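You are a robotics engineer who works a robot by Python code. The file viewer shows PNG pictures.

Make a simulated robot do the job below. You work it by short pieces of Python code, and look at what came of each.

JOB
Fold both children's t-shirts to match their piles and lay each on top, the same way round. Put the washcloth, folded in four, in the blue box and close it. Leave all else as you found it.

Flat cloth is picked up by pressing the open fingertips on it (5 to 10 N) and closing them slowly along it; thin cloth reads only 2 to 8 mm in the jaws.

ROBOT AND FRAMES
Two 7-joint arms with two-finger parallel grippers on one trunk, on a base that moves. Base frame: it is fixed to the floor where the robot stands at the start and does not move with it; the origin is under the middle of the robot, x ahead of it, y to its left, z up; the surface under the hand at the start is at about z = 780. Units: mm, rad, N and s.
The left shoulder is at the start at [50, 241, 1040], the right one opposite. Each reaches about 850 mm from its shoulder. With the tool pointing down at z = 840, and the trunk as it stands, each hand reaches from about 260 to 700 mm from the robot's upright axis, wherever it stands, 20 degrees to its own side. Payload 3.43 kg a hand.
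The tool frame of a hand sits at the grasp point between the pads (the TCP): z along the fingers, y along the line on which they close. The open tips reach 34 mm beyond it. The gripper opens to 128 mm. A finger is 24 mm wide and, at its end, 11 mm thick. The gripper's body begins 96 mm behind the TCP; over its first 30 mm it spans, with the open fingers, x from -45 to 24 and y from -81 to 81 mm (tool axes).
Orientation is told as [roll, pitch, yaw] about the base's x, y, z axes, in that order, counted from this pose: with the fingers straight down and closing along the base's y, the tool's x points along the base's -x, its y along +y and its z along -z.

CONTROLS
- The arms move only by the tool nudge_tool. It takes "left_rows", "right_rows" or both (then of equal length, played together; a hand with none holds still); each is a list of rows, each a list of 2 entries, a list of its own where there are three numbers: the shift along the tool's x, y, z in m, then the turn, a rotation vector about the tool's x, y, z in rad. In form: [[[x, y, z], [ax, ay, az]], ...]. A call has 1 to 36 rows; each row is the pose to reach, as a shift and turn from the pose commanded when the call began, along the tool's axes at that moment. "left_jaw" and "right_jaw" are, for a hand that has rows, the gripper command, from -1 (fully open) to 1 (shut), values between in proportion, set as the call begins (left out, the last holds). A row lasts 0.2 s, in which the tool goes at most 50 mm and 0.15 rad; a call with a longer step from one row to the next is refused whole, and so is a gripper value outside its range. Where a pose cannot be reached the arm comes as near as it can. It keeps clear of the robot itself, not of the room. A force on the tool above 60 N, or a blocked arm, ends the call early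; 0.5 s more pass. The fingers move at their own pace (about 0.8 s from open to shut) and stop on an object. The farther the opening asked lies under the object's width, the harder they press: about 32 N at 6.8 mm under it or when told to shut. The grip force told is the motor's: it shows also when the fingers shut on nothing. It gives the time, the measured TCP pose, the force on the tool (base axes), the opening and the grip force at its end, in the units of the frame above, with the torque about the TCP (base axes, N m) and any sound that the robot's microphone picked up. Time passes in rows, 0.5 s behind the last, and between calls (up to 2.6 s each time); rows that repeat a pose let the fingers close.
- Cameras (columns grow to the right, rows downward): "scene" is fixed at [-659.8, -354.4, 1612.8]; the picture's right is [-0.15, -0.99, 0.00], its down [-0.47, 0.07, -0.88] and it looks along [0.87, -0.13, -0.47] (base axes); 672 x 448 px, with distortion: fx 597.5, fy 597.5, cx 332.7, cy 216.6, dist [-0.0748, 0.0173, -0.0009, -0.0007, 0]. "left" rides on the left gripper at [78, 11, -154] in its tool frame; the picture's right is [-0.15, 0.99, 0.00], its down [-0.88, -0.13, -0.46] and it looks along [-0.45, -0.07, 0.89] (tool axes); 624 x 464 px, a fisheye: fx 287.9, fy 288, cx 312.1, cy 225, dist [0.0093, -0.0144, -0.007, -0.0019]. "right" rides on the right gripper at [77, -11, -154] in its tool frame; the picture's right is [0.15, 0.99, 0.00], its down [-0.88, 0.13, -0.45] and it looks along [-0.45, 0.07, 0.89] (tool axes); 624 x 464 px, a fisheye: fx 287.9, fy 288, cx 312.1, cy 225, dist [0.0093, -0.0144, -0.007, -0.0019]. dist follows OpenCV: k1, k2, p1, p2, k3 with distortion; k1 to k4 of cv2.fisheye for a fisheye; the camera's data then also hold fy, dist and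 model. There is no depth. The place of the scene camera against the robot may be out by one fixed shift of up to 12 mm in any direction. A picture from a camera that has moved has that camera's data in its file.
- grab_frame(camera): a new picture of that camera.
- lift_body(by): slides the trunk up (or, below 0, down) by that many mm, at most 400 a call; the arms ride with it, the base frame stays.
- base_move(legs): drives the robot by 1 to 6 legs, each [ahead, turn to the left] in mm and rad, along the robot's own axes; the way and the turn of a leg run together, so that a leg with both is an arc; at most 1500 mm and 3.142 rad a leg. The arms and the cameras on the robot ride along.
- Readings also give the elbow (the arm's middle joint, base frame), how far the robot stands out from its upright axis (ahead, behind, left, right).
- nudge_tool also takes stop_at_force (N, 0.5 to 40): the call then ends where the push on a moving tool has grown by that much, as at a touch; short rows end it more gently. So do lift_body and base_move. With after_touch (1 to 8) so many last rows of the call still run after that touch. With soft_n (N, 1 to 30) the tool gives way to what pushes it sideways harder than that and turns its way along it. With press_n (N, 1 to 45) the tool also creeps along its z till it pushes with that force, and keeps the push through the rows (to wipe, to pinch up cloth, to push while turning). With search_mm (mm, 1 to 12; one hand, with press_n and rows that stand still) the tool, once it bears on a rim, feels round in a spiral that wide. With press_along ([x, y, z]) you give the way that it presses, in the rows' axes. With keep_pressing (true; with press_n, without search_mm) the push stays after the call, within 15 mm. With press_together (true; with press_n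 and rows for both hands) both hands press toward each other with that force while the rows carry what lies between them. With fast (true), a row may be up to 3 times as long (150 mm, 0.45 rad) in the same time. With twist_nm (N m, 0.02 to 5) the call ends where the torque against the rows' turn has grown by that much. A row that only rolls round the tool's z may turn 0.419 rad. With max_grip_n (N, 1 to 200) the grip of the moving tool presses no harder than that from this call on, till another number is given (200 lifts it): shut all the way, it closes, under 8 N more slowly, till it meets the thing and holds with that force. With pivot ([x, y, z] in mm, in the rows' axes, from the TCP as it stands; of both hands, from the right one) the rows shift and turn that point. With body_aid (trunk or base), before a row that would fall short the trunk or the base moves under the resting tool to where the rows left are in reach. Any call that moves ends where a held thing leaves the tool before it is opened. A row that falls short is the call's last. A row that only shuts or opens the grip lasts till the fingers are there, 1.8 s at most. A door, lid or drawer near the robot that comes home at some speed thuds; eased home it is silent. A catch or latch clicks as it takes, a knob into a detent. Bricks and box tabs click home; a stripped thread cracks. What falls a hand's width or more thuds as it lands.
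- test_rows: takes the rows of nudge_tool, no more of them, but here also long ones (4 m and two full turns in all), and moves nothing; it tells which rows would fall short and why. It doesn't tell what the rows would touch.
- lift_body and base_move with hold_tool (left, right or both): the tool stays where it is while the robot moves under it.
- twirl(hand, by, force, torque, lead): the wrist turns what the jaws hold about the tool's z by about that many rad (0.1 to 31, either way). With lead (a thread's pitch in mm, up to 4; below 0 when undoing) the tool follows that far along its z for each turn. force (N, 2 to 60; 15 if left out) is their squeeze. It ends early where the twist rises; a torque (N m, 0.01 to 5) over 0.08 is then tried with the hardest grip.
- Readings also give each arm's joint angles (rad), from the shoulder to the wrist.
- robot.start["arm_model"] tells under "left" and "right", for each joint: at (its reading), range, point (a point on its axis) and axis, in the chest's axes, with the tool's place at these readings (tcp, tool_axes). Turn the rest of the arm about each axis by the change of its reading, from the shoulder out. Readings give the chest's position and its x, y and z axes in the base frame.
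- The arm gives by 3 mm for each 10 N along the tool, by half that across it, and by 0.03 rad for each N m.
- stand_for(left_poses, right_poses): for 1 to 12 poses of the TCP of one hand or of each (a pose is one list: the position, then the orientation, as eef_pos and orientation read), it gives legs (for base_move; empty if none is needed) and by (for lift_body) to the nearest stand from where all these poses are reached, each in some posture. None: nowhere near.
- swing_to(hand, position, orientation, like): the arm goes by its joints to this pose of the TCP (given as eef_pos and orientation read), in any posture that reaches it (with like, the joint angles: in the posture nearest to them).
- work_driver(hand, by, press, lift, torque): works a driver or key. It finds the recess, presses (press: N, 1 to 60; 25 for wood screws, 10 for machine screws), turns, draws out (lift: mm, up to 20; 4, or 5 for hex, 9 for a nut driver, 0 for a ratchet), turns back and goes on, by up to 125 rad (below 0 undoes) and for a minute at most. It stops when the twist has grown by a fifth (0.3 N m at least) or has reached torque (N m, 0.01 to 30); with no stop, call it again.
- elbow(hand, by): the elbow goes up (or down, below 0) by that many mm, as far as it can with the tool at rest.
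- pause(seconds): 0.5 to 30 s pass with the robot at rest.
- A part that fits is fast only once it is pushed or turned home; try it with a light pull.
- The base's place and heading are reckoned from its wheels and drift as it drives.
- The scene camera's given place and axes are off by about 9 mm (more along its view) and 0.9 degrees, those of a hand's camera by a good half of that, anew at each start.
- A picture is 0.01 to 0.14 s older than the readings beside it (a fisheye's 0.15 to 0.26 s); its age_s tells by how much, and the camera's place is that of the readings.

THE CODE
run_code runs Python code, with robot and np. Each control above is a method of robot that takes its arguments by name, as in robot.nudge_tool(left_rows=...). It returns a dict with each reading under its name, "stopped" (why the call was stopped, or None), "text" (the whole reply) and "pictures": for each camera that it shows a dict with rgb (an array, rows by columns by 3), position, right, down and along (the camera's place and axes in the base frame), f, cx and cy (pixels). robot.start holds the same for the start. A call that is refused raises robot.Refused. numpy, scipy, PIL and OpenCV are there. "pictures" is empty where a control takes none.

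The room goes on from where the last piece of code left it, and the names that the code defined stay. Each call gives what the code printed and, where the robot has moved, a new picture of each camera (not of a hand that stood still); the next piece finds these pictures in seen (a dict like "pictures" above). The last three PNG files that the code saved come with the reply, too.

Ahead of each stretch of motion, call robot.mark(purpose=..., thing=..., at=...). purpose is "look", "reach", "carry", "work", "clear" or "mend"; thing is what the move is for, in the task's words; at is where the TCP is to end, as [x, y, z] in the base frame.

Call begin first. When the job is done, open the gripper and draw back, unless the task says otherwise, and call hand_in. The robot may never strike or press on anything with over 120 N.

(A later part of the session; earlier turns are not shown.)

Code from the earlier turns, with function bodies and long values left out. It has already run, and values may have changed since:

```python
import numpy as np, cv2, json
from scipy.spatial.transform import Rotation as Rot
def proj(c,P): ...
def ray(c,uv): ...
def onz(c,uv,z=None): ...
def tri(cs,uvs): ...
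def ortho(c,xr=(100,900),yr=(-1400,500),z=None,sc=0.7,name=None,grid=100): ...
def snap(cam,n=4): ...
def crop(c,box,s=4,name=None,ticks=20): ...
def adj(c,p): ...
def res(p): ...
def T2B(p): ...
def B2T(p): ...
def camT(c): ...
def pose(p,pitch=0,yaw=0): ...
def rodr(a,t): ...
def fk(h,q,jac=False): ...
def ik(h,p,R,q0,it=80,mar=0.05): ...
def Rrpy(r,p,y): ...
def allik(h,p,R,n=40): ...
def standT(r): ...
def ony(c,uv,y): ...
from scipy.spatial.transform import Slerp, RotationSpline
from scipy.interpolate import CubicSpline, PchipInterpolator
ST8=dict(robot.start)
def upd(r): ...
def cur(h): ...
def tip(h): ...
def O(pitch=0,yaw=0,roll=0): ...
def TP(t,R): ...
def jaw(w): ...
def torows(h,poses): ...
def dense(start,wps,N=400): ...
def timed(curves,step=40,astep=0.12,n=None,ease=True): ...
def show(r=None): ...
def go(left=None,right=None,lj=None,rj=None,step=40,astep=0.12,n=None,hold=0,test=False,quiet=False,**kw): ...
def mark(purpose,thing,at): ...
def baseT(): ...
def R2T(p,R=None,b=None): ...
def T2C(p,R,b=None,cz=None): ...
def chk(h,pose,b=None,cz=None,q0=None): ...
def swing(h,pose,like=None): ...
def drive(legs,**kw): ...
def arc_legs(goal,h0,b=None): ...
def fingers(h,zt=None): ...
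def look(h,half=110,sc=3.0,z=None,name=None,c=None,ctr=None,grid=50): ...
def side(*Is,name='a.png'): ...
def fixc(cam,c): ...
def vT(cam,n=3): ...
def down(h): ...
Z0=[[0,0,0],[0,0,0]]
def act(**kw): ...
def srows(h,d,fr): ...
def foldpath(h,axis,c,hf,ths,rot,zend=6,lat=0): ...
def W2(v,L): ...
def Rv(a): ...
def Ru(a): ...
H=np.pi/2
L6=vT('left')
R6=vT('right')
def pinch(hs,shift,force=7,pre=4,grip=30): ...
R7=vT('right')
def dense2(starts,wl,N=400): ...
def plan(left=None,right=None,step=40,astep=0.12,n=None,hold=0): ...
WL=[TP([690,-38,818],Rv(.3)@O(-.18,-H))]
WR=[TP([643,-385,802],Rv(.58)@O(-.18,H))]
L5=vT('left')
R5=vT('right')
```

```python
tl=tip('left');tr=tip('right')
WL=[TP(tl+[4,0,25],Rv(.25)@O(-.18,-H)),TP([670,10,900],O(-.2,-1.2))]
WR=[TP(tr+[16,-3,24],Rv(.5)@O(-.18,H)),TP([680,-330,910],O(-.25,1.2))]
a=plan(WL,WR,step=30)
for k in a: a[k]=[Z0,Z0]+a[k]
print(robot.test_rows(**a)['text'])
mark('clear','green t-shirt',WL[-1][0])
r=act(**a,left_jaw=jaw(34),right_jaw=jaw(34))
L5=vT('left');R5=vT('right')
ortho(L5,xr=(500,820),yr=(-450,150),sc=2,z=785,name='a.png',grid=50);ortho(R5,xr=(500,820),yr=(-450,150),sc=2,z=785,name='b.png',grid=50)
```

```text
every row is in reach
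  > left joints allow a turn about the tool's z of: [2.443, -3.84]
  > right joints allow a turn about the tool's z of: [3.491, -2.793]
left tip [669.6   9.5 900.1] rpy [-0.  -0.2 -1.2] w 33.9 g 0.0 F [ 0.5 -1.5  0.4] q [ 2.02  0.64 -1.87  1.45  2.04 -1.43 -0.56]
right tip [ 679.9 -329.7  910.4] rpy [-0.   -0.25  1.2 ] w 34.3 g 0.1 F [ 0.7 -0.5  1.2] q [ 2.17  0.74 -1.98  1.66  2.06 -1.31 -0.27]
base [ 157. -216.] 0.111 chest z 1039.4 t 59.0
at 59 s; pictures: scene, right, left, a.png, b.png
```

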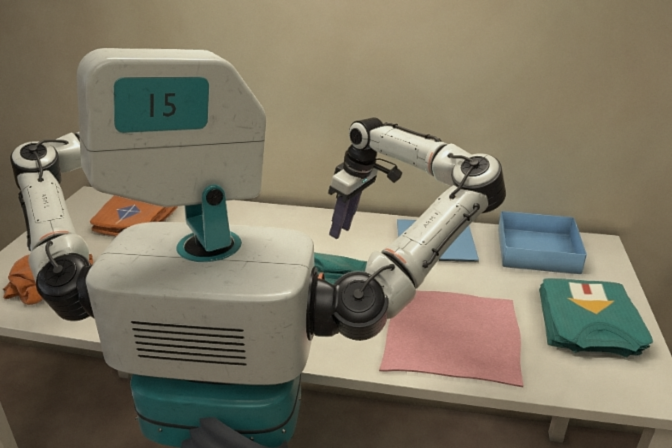

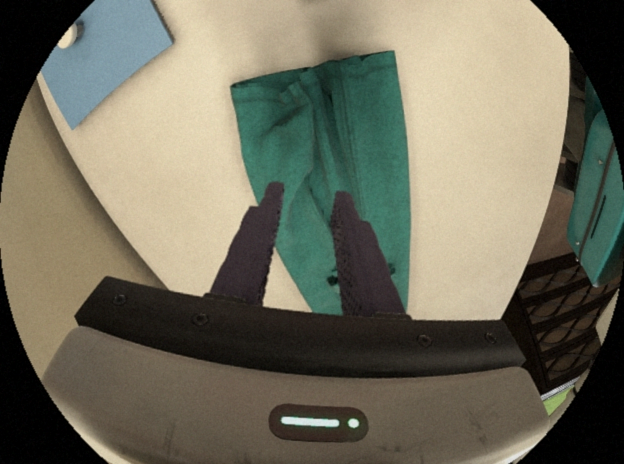

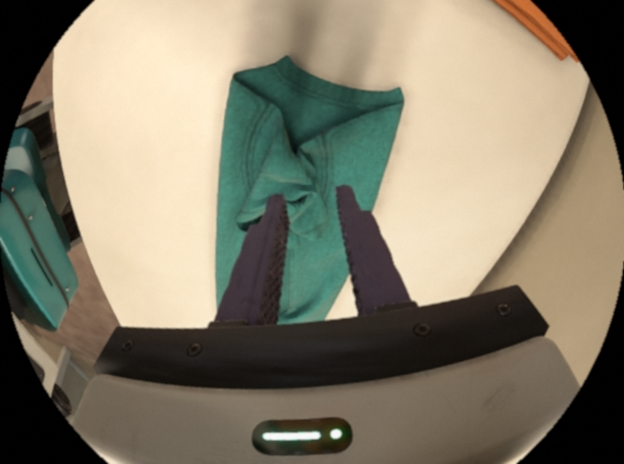

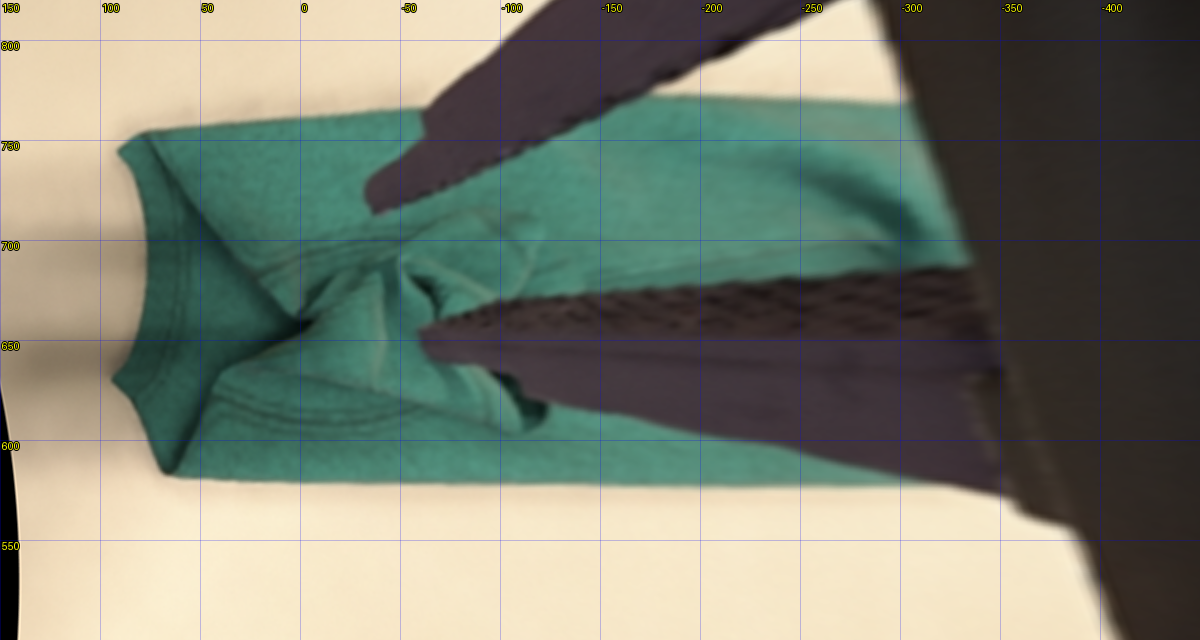

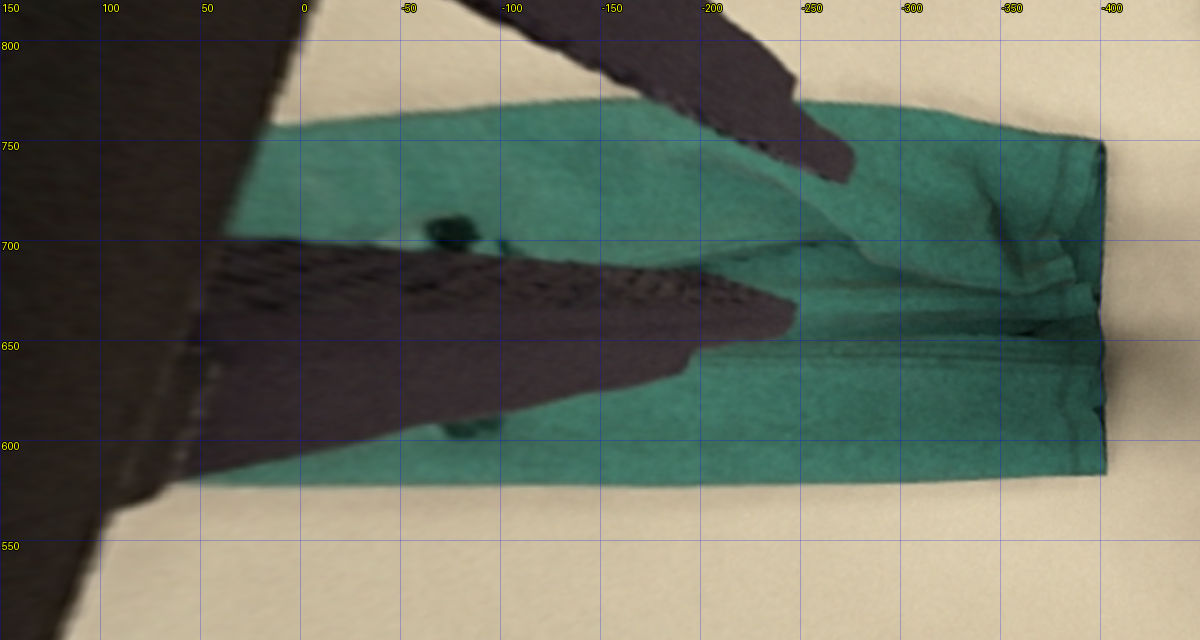

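```python
b2=np.array([157,-216,.30])
for nm,h,t,R in(('Ls','left',[606,38,787],O(-.62)),('Rs','right',[738,50,786],O(-.33)),('Rs','right',[738,50,786],O(-.33,.3)),
  ('Le','left',[606,-365,815],Ru(.25)@O(-.62)),('Le','left',[606,-365,815],Ru(.4)@O(-.65)),('Re','right',[738,-365,815],Ru(.5)@O(-.25))):
    print(nm,chk(h,TP(t,R),b2),R[:,2])
side(crop(R6,(420,120,624,380),3),crop(L6,(0,90,220,400),3))
```

```text
Ls (array([ 2.01,  0.66, -2.18,  2.18,  0.98, -0.93,  1.47]), np.float64(0.2), np.float64(0.0), array([285., 418.,  98.])) [ 0.58  0.   -0.81]
Rs (array([ 1.57, -0.35, -1.57,  0.52,  1.27, -1.43,  1.19]), np.float64(6.6), np.float64(0.017), array([ 334., -116.,    1.])) [ 0.32  0.   -0.95]
Rs (array([ 1.73, -0.3 , -2.01,  0.63,  1.79, -1.21,  0.93]), np.float64(0.0), np.float64(0.0), array([ 338., -132.,   38.])) [ 0.31  0.1  -0.95]
Le (array([ 1.36, -0.35, -1.44,  1.41,  0.87, -1.96,  1.73]), np.float64(146.4), np.float64(0.515), array([329., 116., -56.])) [ 0.58  0.2  -0.79]
Le (array([ 1.49, -0.35, -1.59,  1.47,  0.94, -1.82,  1.63]), np.float64(130.7), np.float64(0.332), array([333., 116., -23.])) [ 0.61  0.31 -0.73]
Re (array([ 1.98,  1.33, -2.03,  1.85,  1.83, -0.96,  0.79]), np.float64(0.0), np.float64(0.0), array([ 137., -538.,   28.])) [ 0.25  0.46 -0.85]
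at 59 s; pictures: a.png
```

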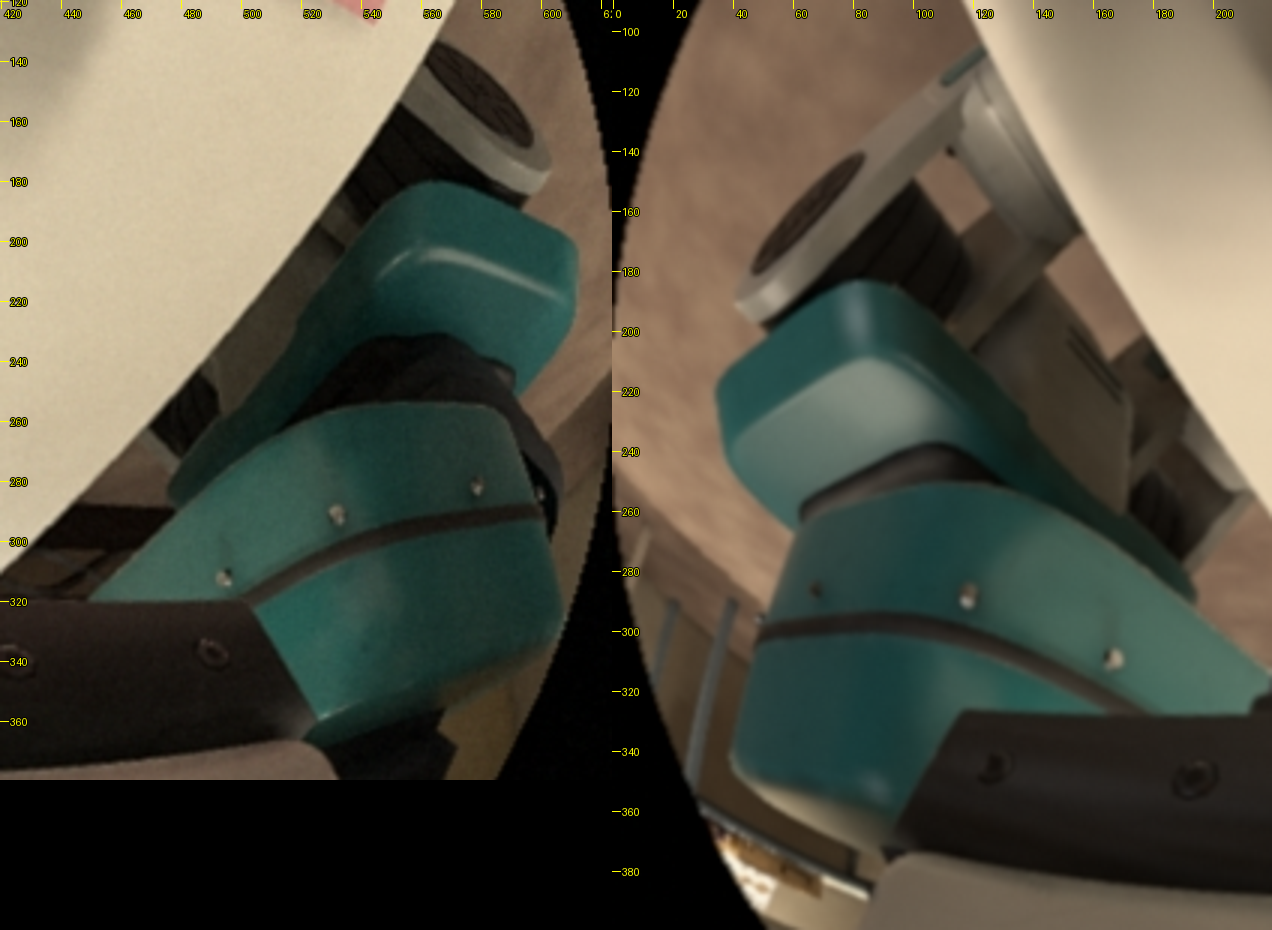

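```python
def mirror(c,b):
    n=np.array([-np.sin(b[2]),np.cos(b[2]),0]);M=np.eye(3)-2*np.outer(n,n);o=np.array([b[0],b[1],0]);c=dict(c)
    c['position']=o+M@(c['position']-o)
    for k in('right','down','along'):c[k]=M@c[k]
    return c
b=baseT()
for a_,b_ in(((531,291),(118,288)),((494,312),(167,309)),((578,281),(68,286))):
    p,e=tri([R6,mirror(L6,b)],[a_,b_]);print(T2C(p,np.eye(3),b,0)[0],e)
def onx(c,uv,x,b):
    n=np.array([np.cos(b[2]),np.sin(b[2]),0]);d=ray(c,uv);t=(x-(c['position']-[b[0],b[1],0])@n)/(d@n);return [T2C(p,np.eye(3),b,0)[0].round() for p in c['position']+d*t[:,None]]
for hd in(.111,.2,.3):
  for pt,yw in((-.4,.3),(-.5,.4),(-.55,.6),(-.5,.8)):
    print(hd,pt,yw,chk('right',TP([738,48,787],O(pt,yw)),np.array([157,-216,hd])))
for hd in(-.1,-.25,-.4):
    bb=np.array([157,-216,hd])
    print(hd,'L',chk('left',TP([606,-365,815],Ru(.45)@O(-.55)),bb),'\n     R',chk('right',TP([738,-365,815],Ru(.5)@O(-.2)),bb))
```

```text
[ 101.55 -114.96  830.71] [0.5238358856619899, 0.5238358856618881]
[116.5  -51.66 825.4 ] [0.4795608945986942, 0.47956089459870066]
[  20.25 -131.93  831.26] [0.19516168363819153, 0.1951616836383171]
0.111 -0.4 0.3 (array([ 1.65, -0.35, -1.79,  0.74,  1.47, -1.19,  1.01]), np.float64(42.7), np.float64(0.064), array([ 334., -116.,   18.]))
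0.111 -0.5 0.4 (array([ 1.6 , -0.35, -1.72,  0.76,  1.3 , -1.16,  0.96]), np.float64(20.9), np.float64(0.041), array([ 334., -116.,    6.]))
0.111 -0.55 0.6 (array([ 1.73, -0.33, -1.97,  0.86,  1.6 , -0.91,  0.79]), np.float64(0.0), np.float64(0.0), array([ 335., -123.,   39.]))
0.111 -0.5 0.8 (array([ 1.68, -0.3 , -1.88,  0.78,  1.69, -0.94,  0.43]), np.float64(0.0), np.float64(0.0), array([ 339., -130.,   26.]))
0.2 -0.4 0.3 (array([ 1.56, -0.35, -1.57,  0.65,  1.24, -1.31,  0.94]), np.float64(5.1), np.float64(0.013), array([ 334., -116.,   -3.]))
0.2 -0.5 0.4 (array([ 1.77, -0.31, -2.03,  0.86,  1.63, -1.02,  1.03]), np.float64(0.2), np.float64(0.0), array([ 336., -129.,   49.]))
0.2 -0.55 0.6 (array([ 1.78, -0.2 , -2.01,  1.02,  1.56, -0.9 ,  0.92]), np.float64(0.0), np.float64(0.0), array([ 346., -163.,   54.]))
0.2 -0.5 0.8 (array([ 1.73, -0.15, -1.92,  0.96,  1.66, -0.92,  0.56]), np.float64(0.0), np.float64(0.0), array([ 351., -175.,   40.]))
0.3 -0.4 0.3 (array([ 1.78, -0.24, -2.04,  0.81,  1.72, -1.14,  1.07]), np.float64(0.1), np.float64(0.0), array([ 342., -150.,   51.]))
0.3 -0.5 0.4 (array([ 1.82, -0.16, -2.07,  1.04,  1.6 , -1.01,  1.16]), np.float64(0.0), np.float64(0.0), array([ 346., -175.,   66.]))
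0.3 -0.55 0.6 (array([ 1.83, -0.05, -2.05,  1.18,  1.52, -0.89,  1.04]), np.float64(0.0), np.float64(0.0), array([ 351., -207.,   69.]))
0.3 -0.5 0.8 (array([ 1.77,  0.  , -1.97,  1.13,  1.61, -0.9 ,  0.69]), np.float64(0.0), np.float64(0.0), array([ 355., -224.,   55.]))
-0.1 L (array([ 1.61, -0.35, -1.65,  1.29,  1.12, -1.96,  1.56]), np.float64(18.1), np.float64(0.174), array([334., 116.,   8.])) 
     R (array([ 1.73,  0.61, -1.81,  1.34,  2.06, -1.02,  0.55]), np.float64(0.0), np.float64(0.0), array([ 313., -402.,   38.]))
-0.25 L (array([ 1.88, -0.35, -1.95,  1.29,  1.54, -1.73,  1.68]), np.float64(0.2), np.float64(0.001), array([323., 117.,  81.])) 
     R (array([ 1.68,  0.34, -1.75,  1.11,  2.1 , -1.08,  0.45]), np.float64(0.0), np.float64(0.0), array([ 347., -327.,   30.]))
-0.4 L (array([ 2.05, -0.26, -2.13,  1.45,  1.77, -1.58,  1.78]), np.float64(0.0), np.float64(0.0), array([317., 146., 128.])) 
     R (array([ 1.64,  0.06, -1.7 ,  0.81,  2.13, -1.17,  0.31]), np.float64(0.2), np.float64(0.0), array([ 360., -239.,   19.]))
at 59 s; pictures: none, as the robot has not moved
```

```python
from scipy.spatial.distance import cdist
def spheres(h,pose,b=None,cz=None,q0=None):
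    p,R=pose;S=[]
    for z in np.linspace(-96,24,7):
        for y in(-22,22):S.append((0,y,z,14))
    for y in np.linspace(-62,62,6):
        for x in(-27,6):S.append((x,y,-112,20))
        S.append((-12,y*.85,-145,34))
    S+=[(80,11 if h=='left' else -11,-158,28),(45,0,-165,20),(0,0,-185,42),(0,0,-236,48)]
    S=np.array(S,float);C=p+S[:,:3]@R.T;r=S[:,3]
    q,ep,er,el=chk(h,pose,b,cz,q0);cz=ST8['chest position'][2] if cz is None else cz
    E=R2T(el+[0,0,cz],b=b);W=p-236*R[:,2]
    F=np.array([E+(W-E)*f for f in np.linspace(0,.85,6)])
    return np.vstack([C,F]),np.concatenate([r,[52,48,45,42,42,42]]),q,ep
def clear2(pl,pr,b=None,cz=None):
    A,ra,ql,el=spheres('left',pl,b,cz);B,rb,qr,er=spheres('right',pr,b,cz)
    d=cdist(A,B)-ra[:,None]-rb[None];i,j=np.unravel_index(d.argmin(),d.shape)
    return 'clear %.0f (%d,%d) L %s %.0f R %s %.0f lowest %.0f'%(d.min(),i,j,ql,el,qr,er,min((A[14:,2]-ra[14:]).min(),(B[14:,2]-rb[14:]).min()))
b3=np.array([157,-216,-.35])
OL=O(-.1,-.3);OR=O(-.55,.5)
print('start',clear2(TP([738,48,783],OL),TP([612,46,787],OR)))
for bb in(None,b3): print('apex',clear2(TP([738,-150,950],Ru(.15)@O(-.2,-.3)),TP([612,-150,950],Ru(.15)@O(-.6,.5)),bb))
for hd in(-.3,-.4,-.5):
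  for pl,rl in((-.3,.3),(-.4,.4),(-.4,.5)):
    print(hd,pl,rl,clear2(TP([738,-352,812],Ru(rl)@O(pl,-.3)),TP([612,-352,812],Ru(.35)@O(-.7,.5)),np.array([157,-216,hd])))
```

```text
start clear 64 (32,23) L [ 1.8   0.47 -1.97  1.15  1.86 -1.3   0.21] 0 R [ 1.94 -0.35 -2.    1.36  1.47 -0.97  1.44] 0 lowest 881
apex clear 56 (32,26) L [ 2.05 -0.07 -1.86  0.84  1.94 -1.59  0.43] 0 R [ 2.28  0.47 -1.86  2.11  1.51 -0.97  1.4 ] 0 lowest 1020
apex clear 56 (32,26) L [ 2.25  0.65 -2.02  1.53  1.88 -1.6   0.79] 0 R [ 2.13  0.01 -1.7   1.72  1.63 -0.86  1.04] 0 lowest 1020
-0.3 -0.3 0.3 clear 59 (32,29) L [ 1.88 -0.11 -2.08  0.96  1.8  -1.44  0.93] 0 R [ 1.72  0.81 -1.96  2.12  1.07 -0.41  0.93] 0 lowest 840
-0.3 -0.4 0.4 clear 40 (32,26) L [ 1.89 -0.15 -2.12  1.    1.74 -1.45  0.99] 0 R [ 1.72  0.81 -1.96  2.12  1.07 -0.41  0.93] 0 lowest 840
-0.3 -0.4 0.5 clear 33 (32,26) L [ 1.85 -0.25 -2.15  0.85  1.74 -1.54  0.9 ] 0 R [ 1.72  0.81 -1.96  2.12  1.07 -0.41  0.93] 0 lowest 840
-0.4 -0.3 0.3 clear 59 (32,29) L [ 1.92  0.05 -2.1   1.13  1.79 -1.43  1.03] 0 R [ 1.7   0.67 -1.93  2.02  1.2  -0.39  0.81] 0 lowest 840
-0.4 -0.4 0.4 clear 40 (32,26) L [ 1.94  0.   -2.14  1.17  1.73 -1.44  1.08] 0 R [ 1.7   0.67 -1.93  2.02  1.2  -0.39  0.81] 0 lowest 840
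-0.4 -0.4 0.5 clear 33 (32,26) L [ 1.9  -0.09 -2.17  1.04  1.74 -1.52  1.01] 0 R [ 1.7   0.67 -1.93  2.02  1.2  -0.39  0.81] 0 lowest 840
-0.5 -0.3 0.3 clear 59 (32,29) L [ 1.96  0.21 -2.14  1.29  1.78 -1.42  1.12] 0 R [ 1.68  0.54 -1.9   1.92  1.36 -0.38  0.64] 0 lowest 840
-0.5 -0.4 0.4 clear 40 (32,26) L [ 1.98  0.15 -2.17  1.32  1.72 -1.44  1.17] 0 R [ 1.68  0.54 -1.9   1.92  1.36 -0.38  0.64] 0 lowest 840
-0.5 -0.4 0.5 clear 33 (32,26) L [ 1.95  0.06 -2.19  1.21  1.74 -1.52  1.1 ] 0 R [ 1.68  0.54 -1.9   1.92  1.36 -0.38  0.64] 0 lowest 840
at 59 s; pictures: none, as the robot has not moved
```

```python
OL=O(-.1,-.25);OR=O(-.55,.6)
WL=[TP([725,45,880],O(-.12,-.6)),TP([738,49,850],O(-.1,-.3)),TP([738,49,803],OL)]
WR=[TP([620,-160,890],O(-.42,.9)),TP([606,15,855],O(-.53,.65)),TP([613,46,806],OR)]
for a_,b_ in zip(WL,WR):print(clear2(a_,b_))
go(WL,WR,test=True)
mark('reach','green t-shirt',WL[-1][0])
go(WL,WR)
side(look('left',z=784,half=80,sc=4),look('right',z=784,half=80,sc=4))
```

```text
clear 155 (16,29) L [ 1.94  0.51 -1.88  1.17  1.93 -1.47 -0.1 ] 0 R [ 2.07  0.46 -1.82  1.89  1.75 -1.07  0.63] 0 lowest 1001
clear 74 (15,14) L [ 1.9   0.46 -1.93  1.11  1.91 -1.42  0.18] 0 R [ 2.06 -0.15 -1.89  1.53  1.57 -0.99  1.21] 0 lowest 952
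clear 61 (32,23) L [ 1.84  0.46 -1.97  1.15  1.88 -1.33  0.25] 0 R [ 1.96 -0.29 -1.97  1.4   1.49 -0.95  1.31] 0 lowest 900
14 rows: every row is in reach
  > left joints allow a turn about the tool's z of: [3.142, -2.793]
  > right joints allow a turn about the tool's z of: [1.92, -4.189]
left tip [737.8  49.1 802.3] rpy [ 0.   -0.1  -0.25] w 33.9 g 0.0 F [ 1.4 -1.5  3.2] q [ 1.9   0.46 -2.07  1.18  1.95 -1.28  0.26]
right tip [613.   44.7 803.3] rpy [ 0.   -0.54  0.6 ] w 34.3 g 0.2 F [ 0.8 -0.   0.1] q [ 1.61 -0.21 -1.62  1.41  1.11 -1.3   1.21]
base [ 157. -216.] 0.111 chest z 1038.7 t 63.2
at 63 s; pictures: scene, right, left, a.png
```

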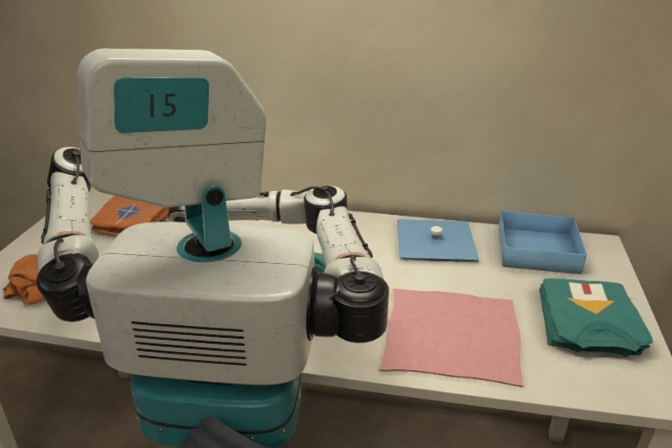

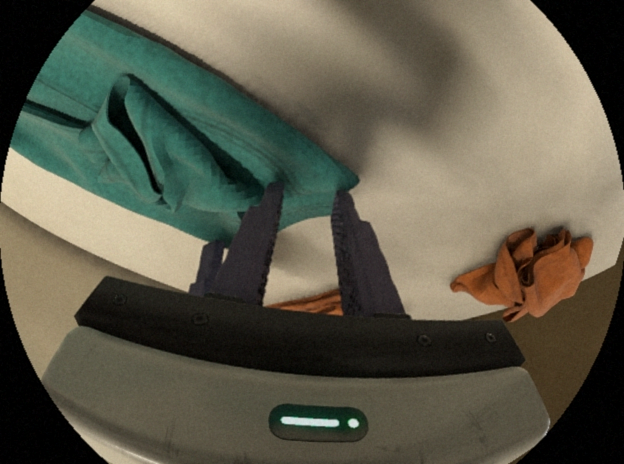

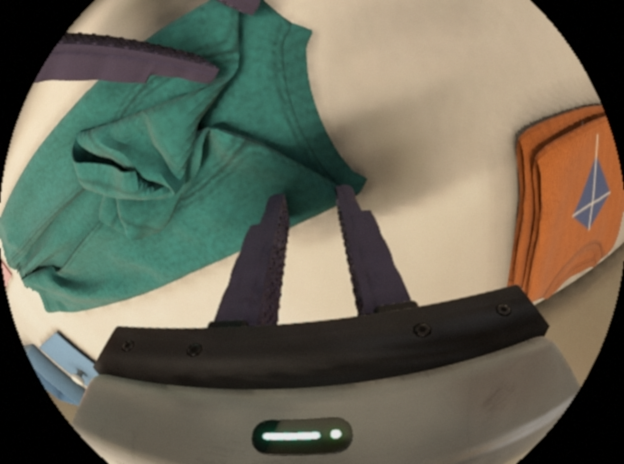

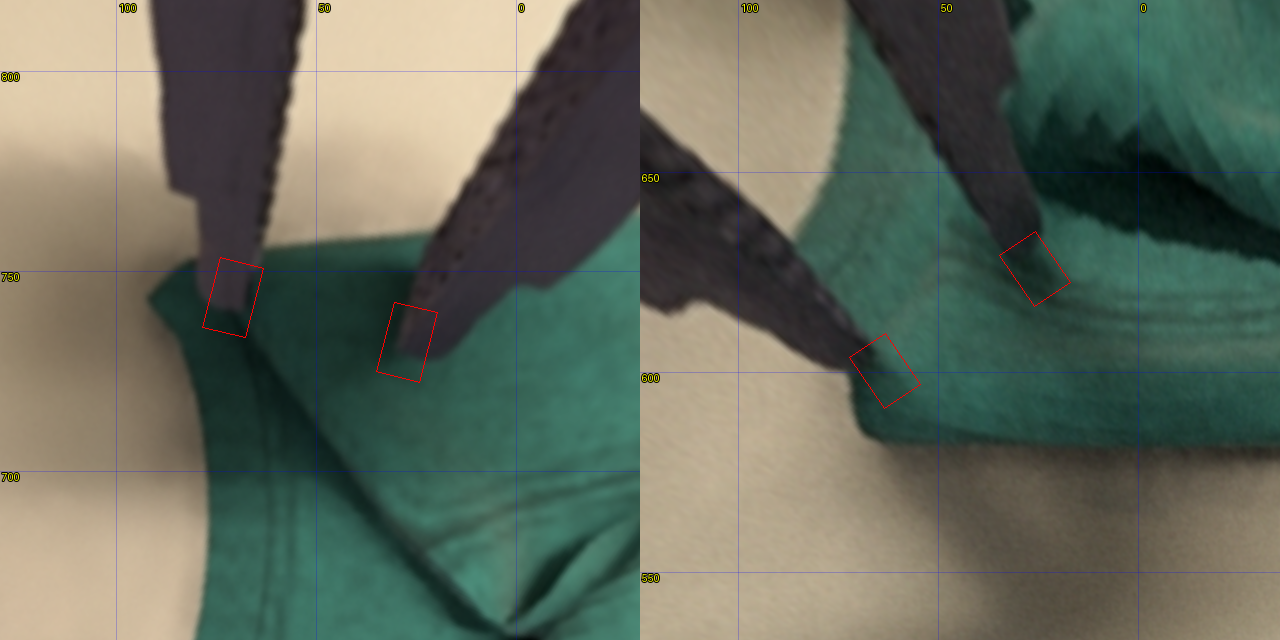

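```python
def dmean(hs):
    d=np.mean([down(h) for h in hs],0);return (d/np.linalg.norm(d)).tolist()
def pinch(hs,sy,force=7,pre=4,grip=30):
    "press, then shut while easing each hand by sy mm along its closing axis"
    a={h+'_rows':[Z0]*pre for h in hs}
    r=upd(robot.nudge_tool(**a,press_n=force,press_along=dmean(hs)))
    print('pressed',[(h,float(tip(h)[2].round(1)),ST8[h+'_contact_force'][2]) for h in hs])
    for h in hs:
        if ST8[h+'_contact_force'][2]<4.5:
            r=upd(robot.nudge_tool(**{h+'_rows':[Z0]*3},press_n=force+1,press_along=down(h)));print(' more',h,tip(h)[2].round(1),ST8[h+'_contact_force'][2])
    a={}
    for h,s in zip(hs,sy):
        y=cur(h)[1][:,1].copy();y[2]=0
        a[h+'_rows']=srows(h,y*s,[.25,.6,.9,1,1,1]);a[h+'_jaw']=1
    return act(**a,max_grip_n=grip,press_n=force,press_along=dmean(hs))
go(left=[TP([738,49,784.5],OL)],right=[TP([613,44,789.5],OR)],n=3,quiet=True)
r=pinch(['left','right'],[-13,-13])
```

```text
pressed [('left', 784.8, 6.4), ('right', 790.0, 7.6)]
  > left joints allow a turn about the tool's z of: [3.316, -2.793]
  > right joints allow a turn about the tool's z of: [2.094, -4.363]
left tip [734.3  36.6 784.5] rpy [-0.   -0.1  -0.25] w 0.0 g 25.4 F [ 0.7 -1.9  7. ] q [ 1.86  0.45 -2.06  1.21  1.92 -1.25  0.29]
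right tip [620.4  35.1 790. ] rpy [-0.   -0.56  0.6 ] w 3.1 g 31.9 F [-1.1 -1.1  7. ] q [ 1.58 -0.17 -1.65  1.45  1.06 -1.27  1.23]
base [ 157. -216.] 0.111 chest z 1038.8 t 67.3
at 67 s; pictures: scene, right, left
```

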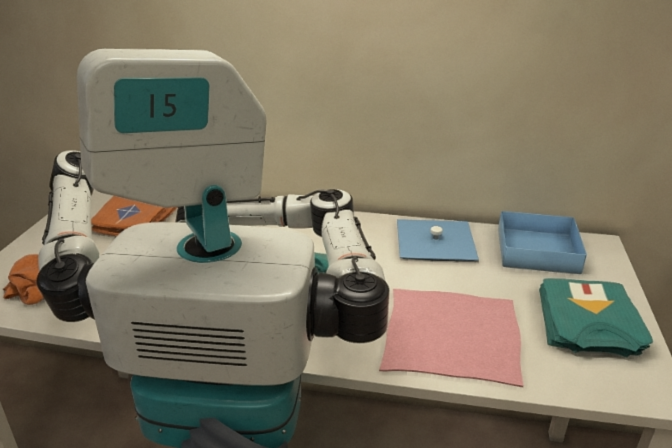

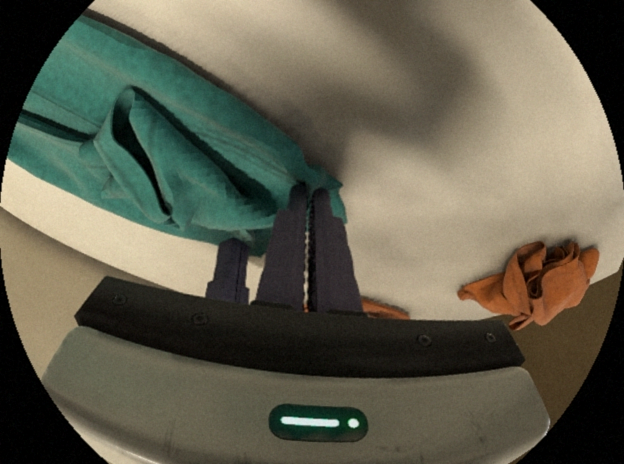

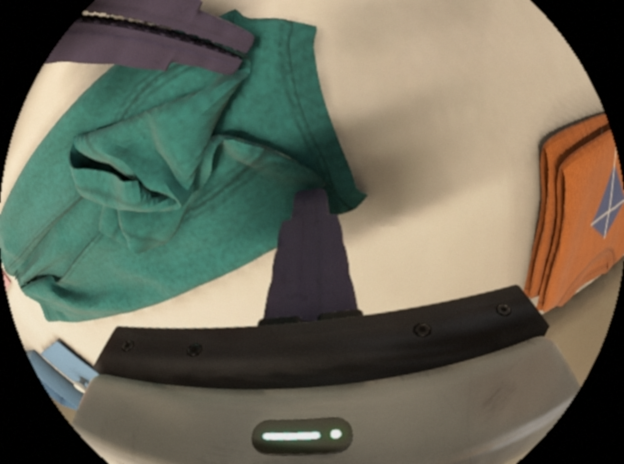

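```python
L5=vT('left');R5=vT('right')
side(look('left',c=L5,z=784,half=90,sc=4),crop(R5,(230,130,380,270),5))
```

```text
at 67 s; pictures: a.png
```

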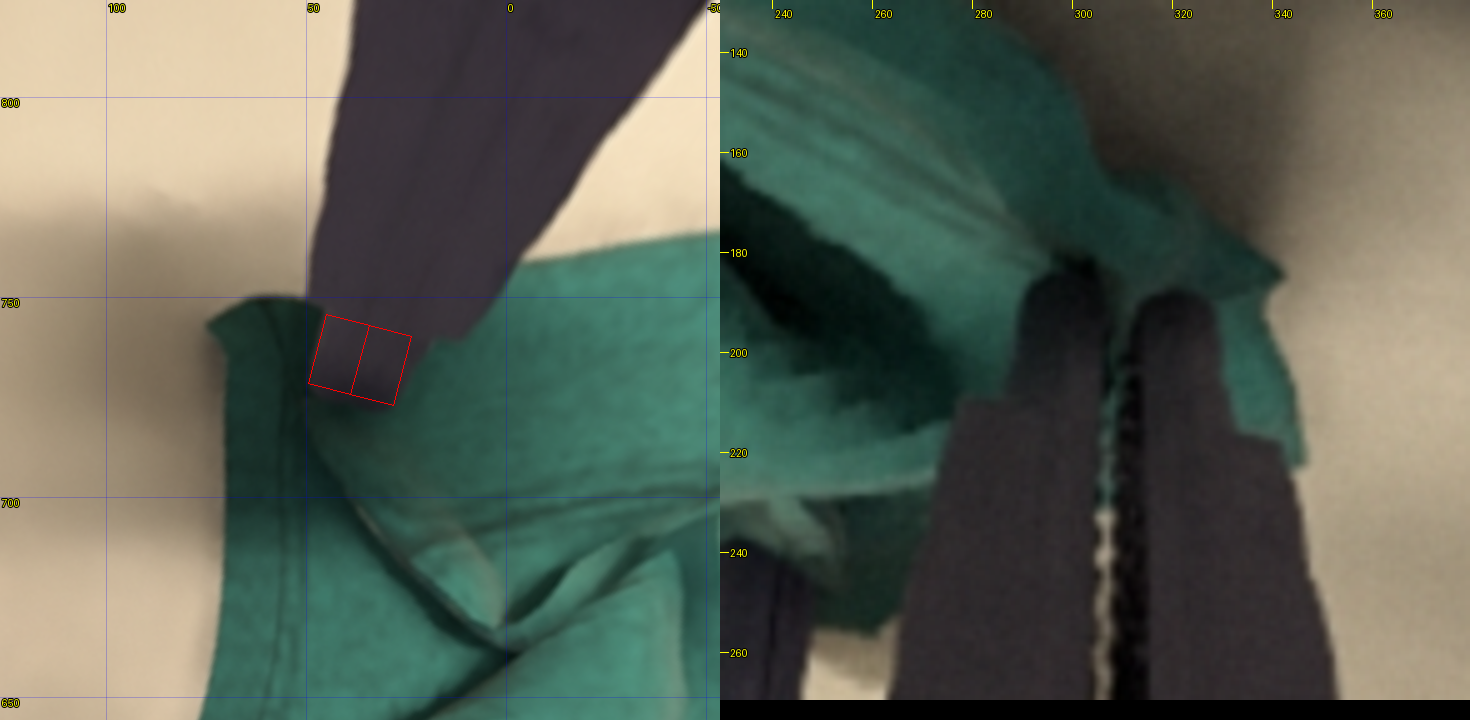

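```python
OL=O(-.3,-.2)
print(clear2(TP([742,14,788],OL),cur('right')))
mark('mend','green t-shirt',TP([742,14,788],OL)[0])
a=plan([TP([736,30,806],O(-.15,-.25)),TP([742,15,806],OL),TP([742,14,787.5],OL)],step=14)
a['left_rows']=a['left_rows']
r=upd(robot.nudge_tool(left_rows=plan([TP([738,24,806],O(-.2,-.22))],n=2)['left_rows']))
go(left=[TP([742,14,803],OL),TP([742,14,787.5],OL)],lj=58,n=5,quiet=True)
r=pinch(['left'],[-20],force=10)
```

```text
clear 14 (32,23) L [ 1.87  0.54 -2.02  1.44  1.71 -1.07  0.55] 0 R [ 1.94 -0.26 -2.    1.44  1.42 -0.92  1.36] 0 lowest 881
pressed [('left', 786.5, 9.9)]
  > left joints allow a turn about the tool's z of: [3.491, -2.443]
left tip [739.   -5.8 786.7] rpy [ 0.  -0.3 -0.2] w 7.0 g 17.0 F [-1.5  1.8  9.3] q [ 1.92  0.5  -2.09  1.48  1.74 -1.02  0.62]
right tip [620.4  35.1 790. ] rpy [-0.   -0.56  0.6 ] w 3.1 g 32.3 F [-1.  -0.6  7.1] q [ 1.58 -0.17 -1.65  1.45  1.06 -1.27  1.23]
base [ 157. -216.] 0.111 chest z 1039.6 t 72.6
at 73 s; pictures: scene, left
```

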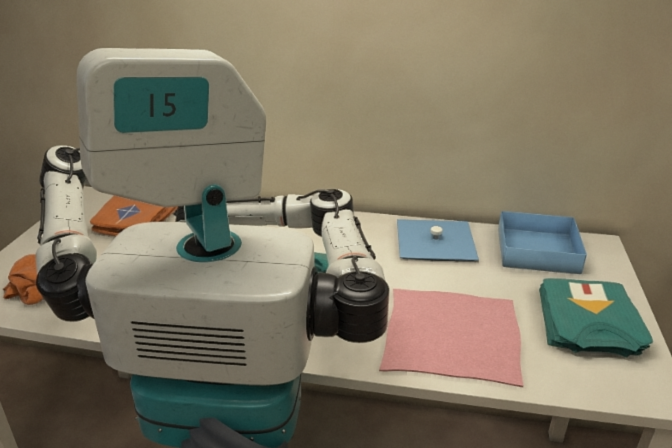

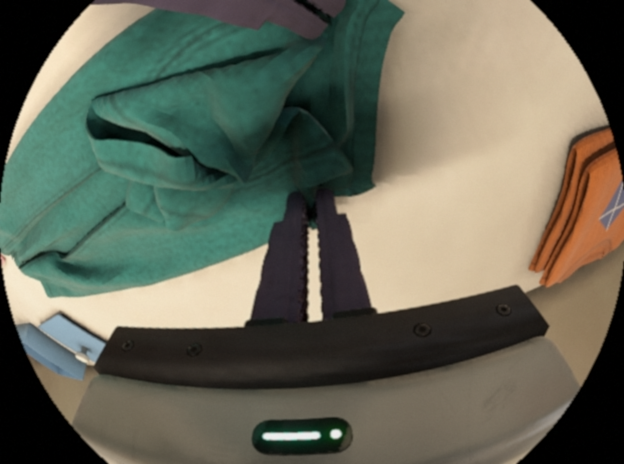

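```python
WL=[TP([739,-28,848],Ru(.03)@O(-.28,-.2)),TP([739,-88,903],Ru(.08)@O(-.25,-.2)),TP([739,-160,918],Ru(.15)@O(-.22,-.2))]
WR=[TP([619,8,868],Ru(.03)@O(-.58,.6)),TP([618,-72,935],Ru(.08)@O(-.6,.6)),TP([618,-160,953],Ru(.12)@O(-.62,.6))]
for a_,b_ in zip(WL,WR):print(clear2(a_,b_))
print(clear2(WL[-1],WR[-1],b3))
go(WL,WR,step=25,test=True)
mark('work','green t-shirt',WL[-1][0])
r=go(WL,WR,step=25,lj=0,rj=0)
```

```text
clear 6 (32,23) L [ 1.96  0.43 -1.97  1.39  1.79 -1.21  0.6 ] 0 R [ 2.09 -0.11 -1.91  1.59  1.5  -0.95  1.33] 0 lowest 954
clear 22 (32,23) L [ 2.03  0.21 -1.91  1.21  1.87 -1.38  0.61] 0 R [ 2.22  0.21 -1.85  1.88  1.54 -0.97  1.3 ] 0 lowest 1011
clear 34 (32,23) L [ 2.02 -0.08 -1.89  0.92  1.91 -1.51  0.6 ] 0 R [ 2.26  0.55 -1.86  2.12  1.51 -0.95  1.23] 0 lowest 1021
clear 34 (32,23) L [ 2.22  0.63 -2.06  1.59  1.84 -1.52  0.95] 0 R [ 2.09  0.06 -1.68  1.72  1.65 -0.85  0.86] 0 lowest 1021
14 rows: every row is in reach
  > left joints allow a turn about the tool's z of: [3.491, -2.443]
  > right joints allow a turn about the tool's z of: [2.094, -4.189]
left tip [ 739.1 -160.   914.1] rpy [ 0.15 -0.19 -0.23] w 7.0 g 16.2 F [ 0.2 -0.8  1.2] q [ 2.04 -0.07 -1.95  0.96  1.96 -1.47  0.61]
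right tip [ 620.5 -159.7  951. ] rpy [ 0.12 -0.67  0.53] w 3.1 g 31.4 F [ 0.1  1.2 -1.2] q [ 1.75  0.54 -1.32  2.11  1.32 -1.4   1.15]
base [ 157. -216.] 0.111 chest z 1039.4 t 76.3
at 76 s; pictures: scene, right, left
```

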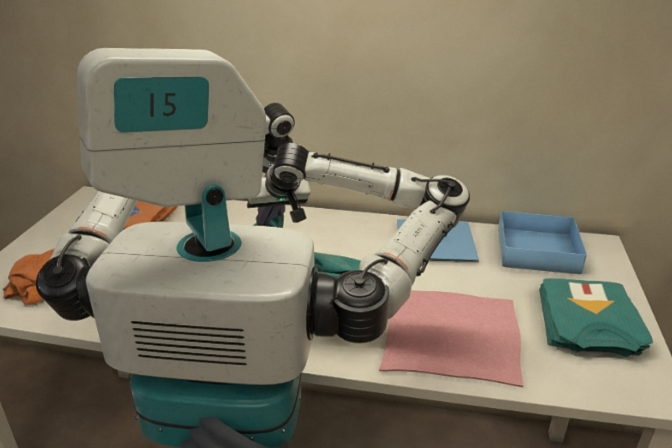

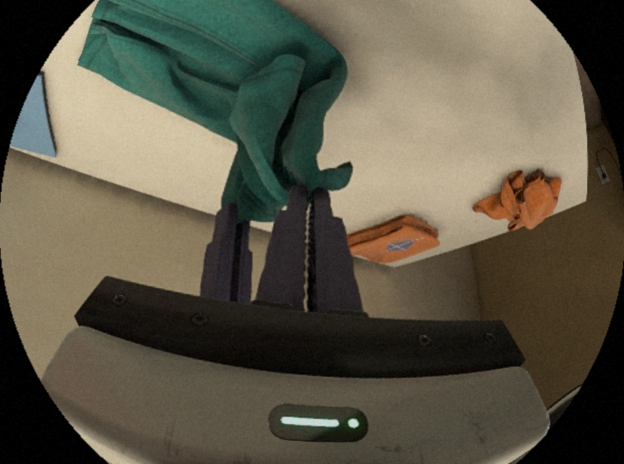

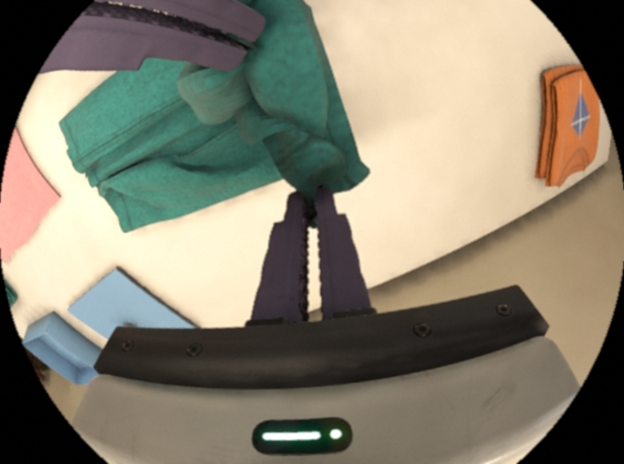

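```python
mark('work','green t-shirt',cur('left')[0])
r=drive([[0,-0.42]],hold_tool='both')
L5=vT('left');R5=vT('right')
ortho(L5,xr=(500,820),yr=(-450,0),sc=2,z=785,name='a.png',grid=50);ortho(R5,xr=(500,820),yr=(-450,0),sc=2,z=785,name='b.png',grid=50)
```

```text
left tip [ 739.2 -164.   913.9] rpy [ 0.14 -0.18 -0.24] w 7.0 g 16.3 F [ 0.6 -2.3  0.8] q [ 2.24  0.56 -2.11  1.56  1.89 -1.46  0.93]
right tip [ 620.6 -163.4  950.7] rpy [ 0.13 -0.67  0.52] w 3.1 g 32.0 F [ 0.8  0.1 -1. ] q [ 1.73  0.08 -1.34  1.75  1.35 -1.24  0.86]
base [ 166. -220.] -0.32 chest z 1039.5 t 81.3
at 82 s; pictures: scene, right, left, a.png, b.png
```

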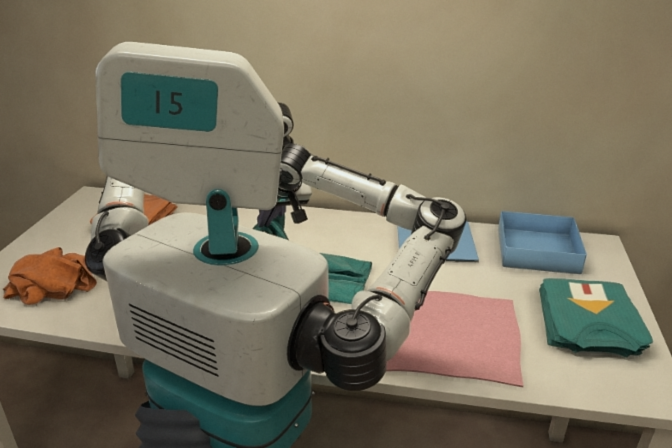

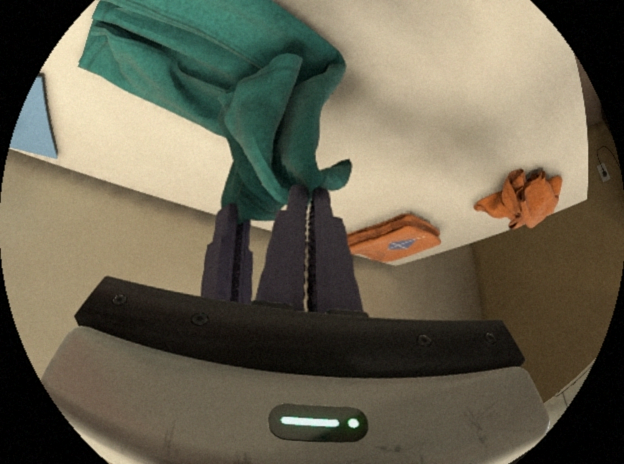

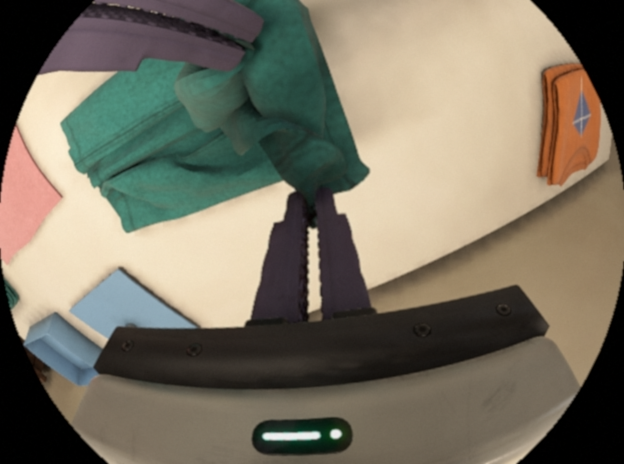

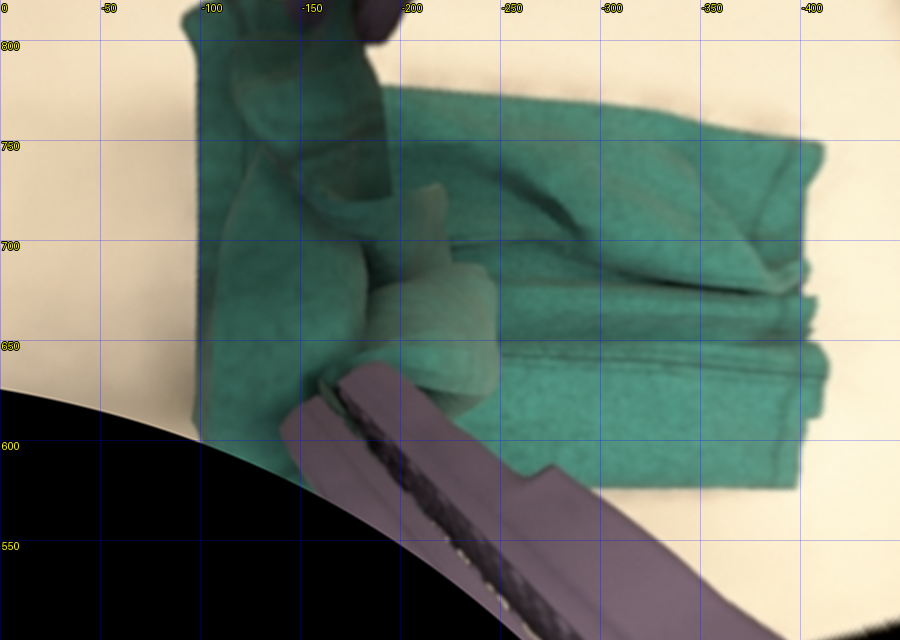

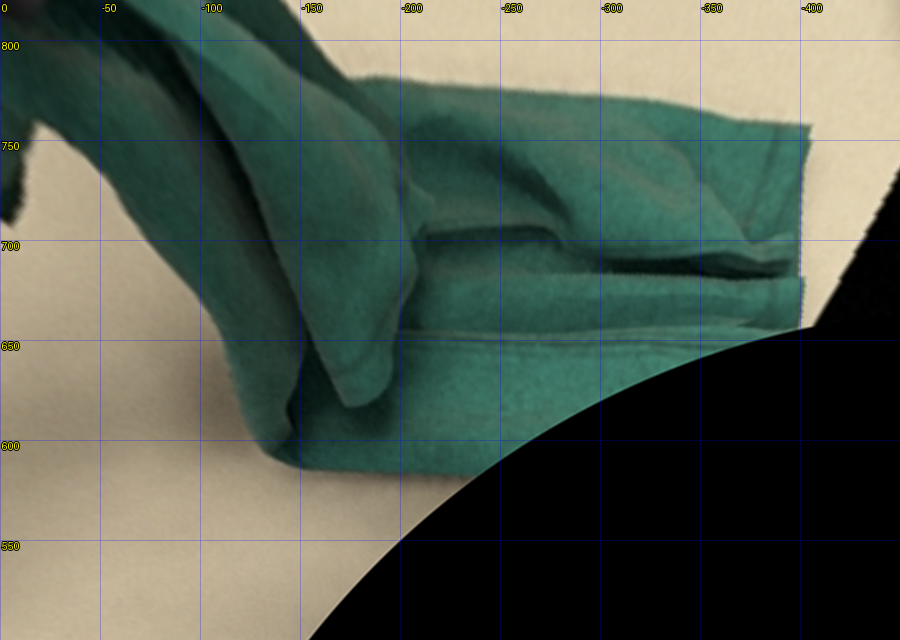

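```python
WL=[TP([739,-225,903],Ru(.22)@O(-.25,-.2)),TP([739,-285,865],Ru(.33)@O(-.28,-.2)),TP([738,-316,820],Ru(.42)@O(-.3,-.2))]
WR=[TP([620,-245,935],Ru(.22)@O(-.66,.55)),TP([620,-315,880],Ru(.33)@O(-.69,.5)),TP([619,-350,818],Ru(.42)@O(-.7,.5))]
for a_,b_ in zip(WL,WR):print(clear2(a_,b_))
go(WL,WR,step=25,test=True)
mark('work','green t-shirt',WL[-1][0])
r=go(WL,WR,step=25)
L5=vT('left');R5=vT('right');S5=vT('scene')
side(ortho(L5,xr=(500,820),yr=(-450,-100),sc=2,z=790,grid=50),ortho(R5,xr=(500,820),yr=(-450,-100),sc=2,z=790,grid=50))
```

```text
clear 44 (32,26) L [ 2.15  0.38 -2.05  1.46  1.85 -1.5   1.03] 0 R [ 2.06  0.4  -1.78  2.    1.48 -0.7   0.98] 0 lowest 984
clear 48 (32,29) L [ 2.04  0.11 -2.08  1.25  1.83 -1.52  1.07] 0 R [ 1.89  0.67 -1.89  2.13  1.24 -0.53  1.01] 0 lowest 912
clear 52 (32,29) L [ 1.93 -0.07 -2.13  1.07  1.8  -1.54  1.06] 0 R [ 1.68  0.81 -1.93  2.1   1.11 -0.36  0.9 ] 0 lowest 837
13 rows: every row is in reach
  > left joints allow a turn about the tool's z of: [4.014, -2.094]
  > right joints allow a turn about the tool's z of: [3.142, -6.283]
left tip [ 737.6 -316.2  821.1] rpy [ 0.42 -0.2  -0.3 ] w 6.6 g 16.2 F [1.  0.5 1.3] q [ 1.91 -0.09 -2.15  1.02  1.81 -1.52  1.04]
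right tip [ 619.1 -349.8  818.2] rpy [ 0.55 -0.83  0.11] w 2.7 g 32.2 F [1.1 0.6 1.8] q [ 1.18  0.83 -1.36  2.07  1.2  -0.67  0.58]
base [ 166. -220.] -0.32 chest z 1044.3 t 85.2
at 85 s; pictures: scene, right, left, a.png
```

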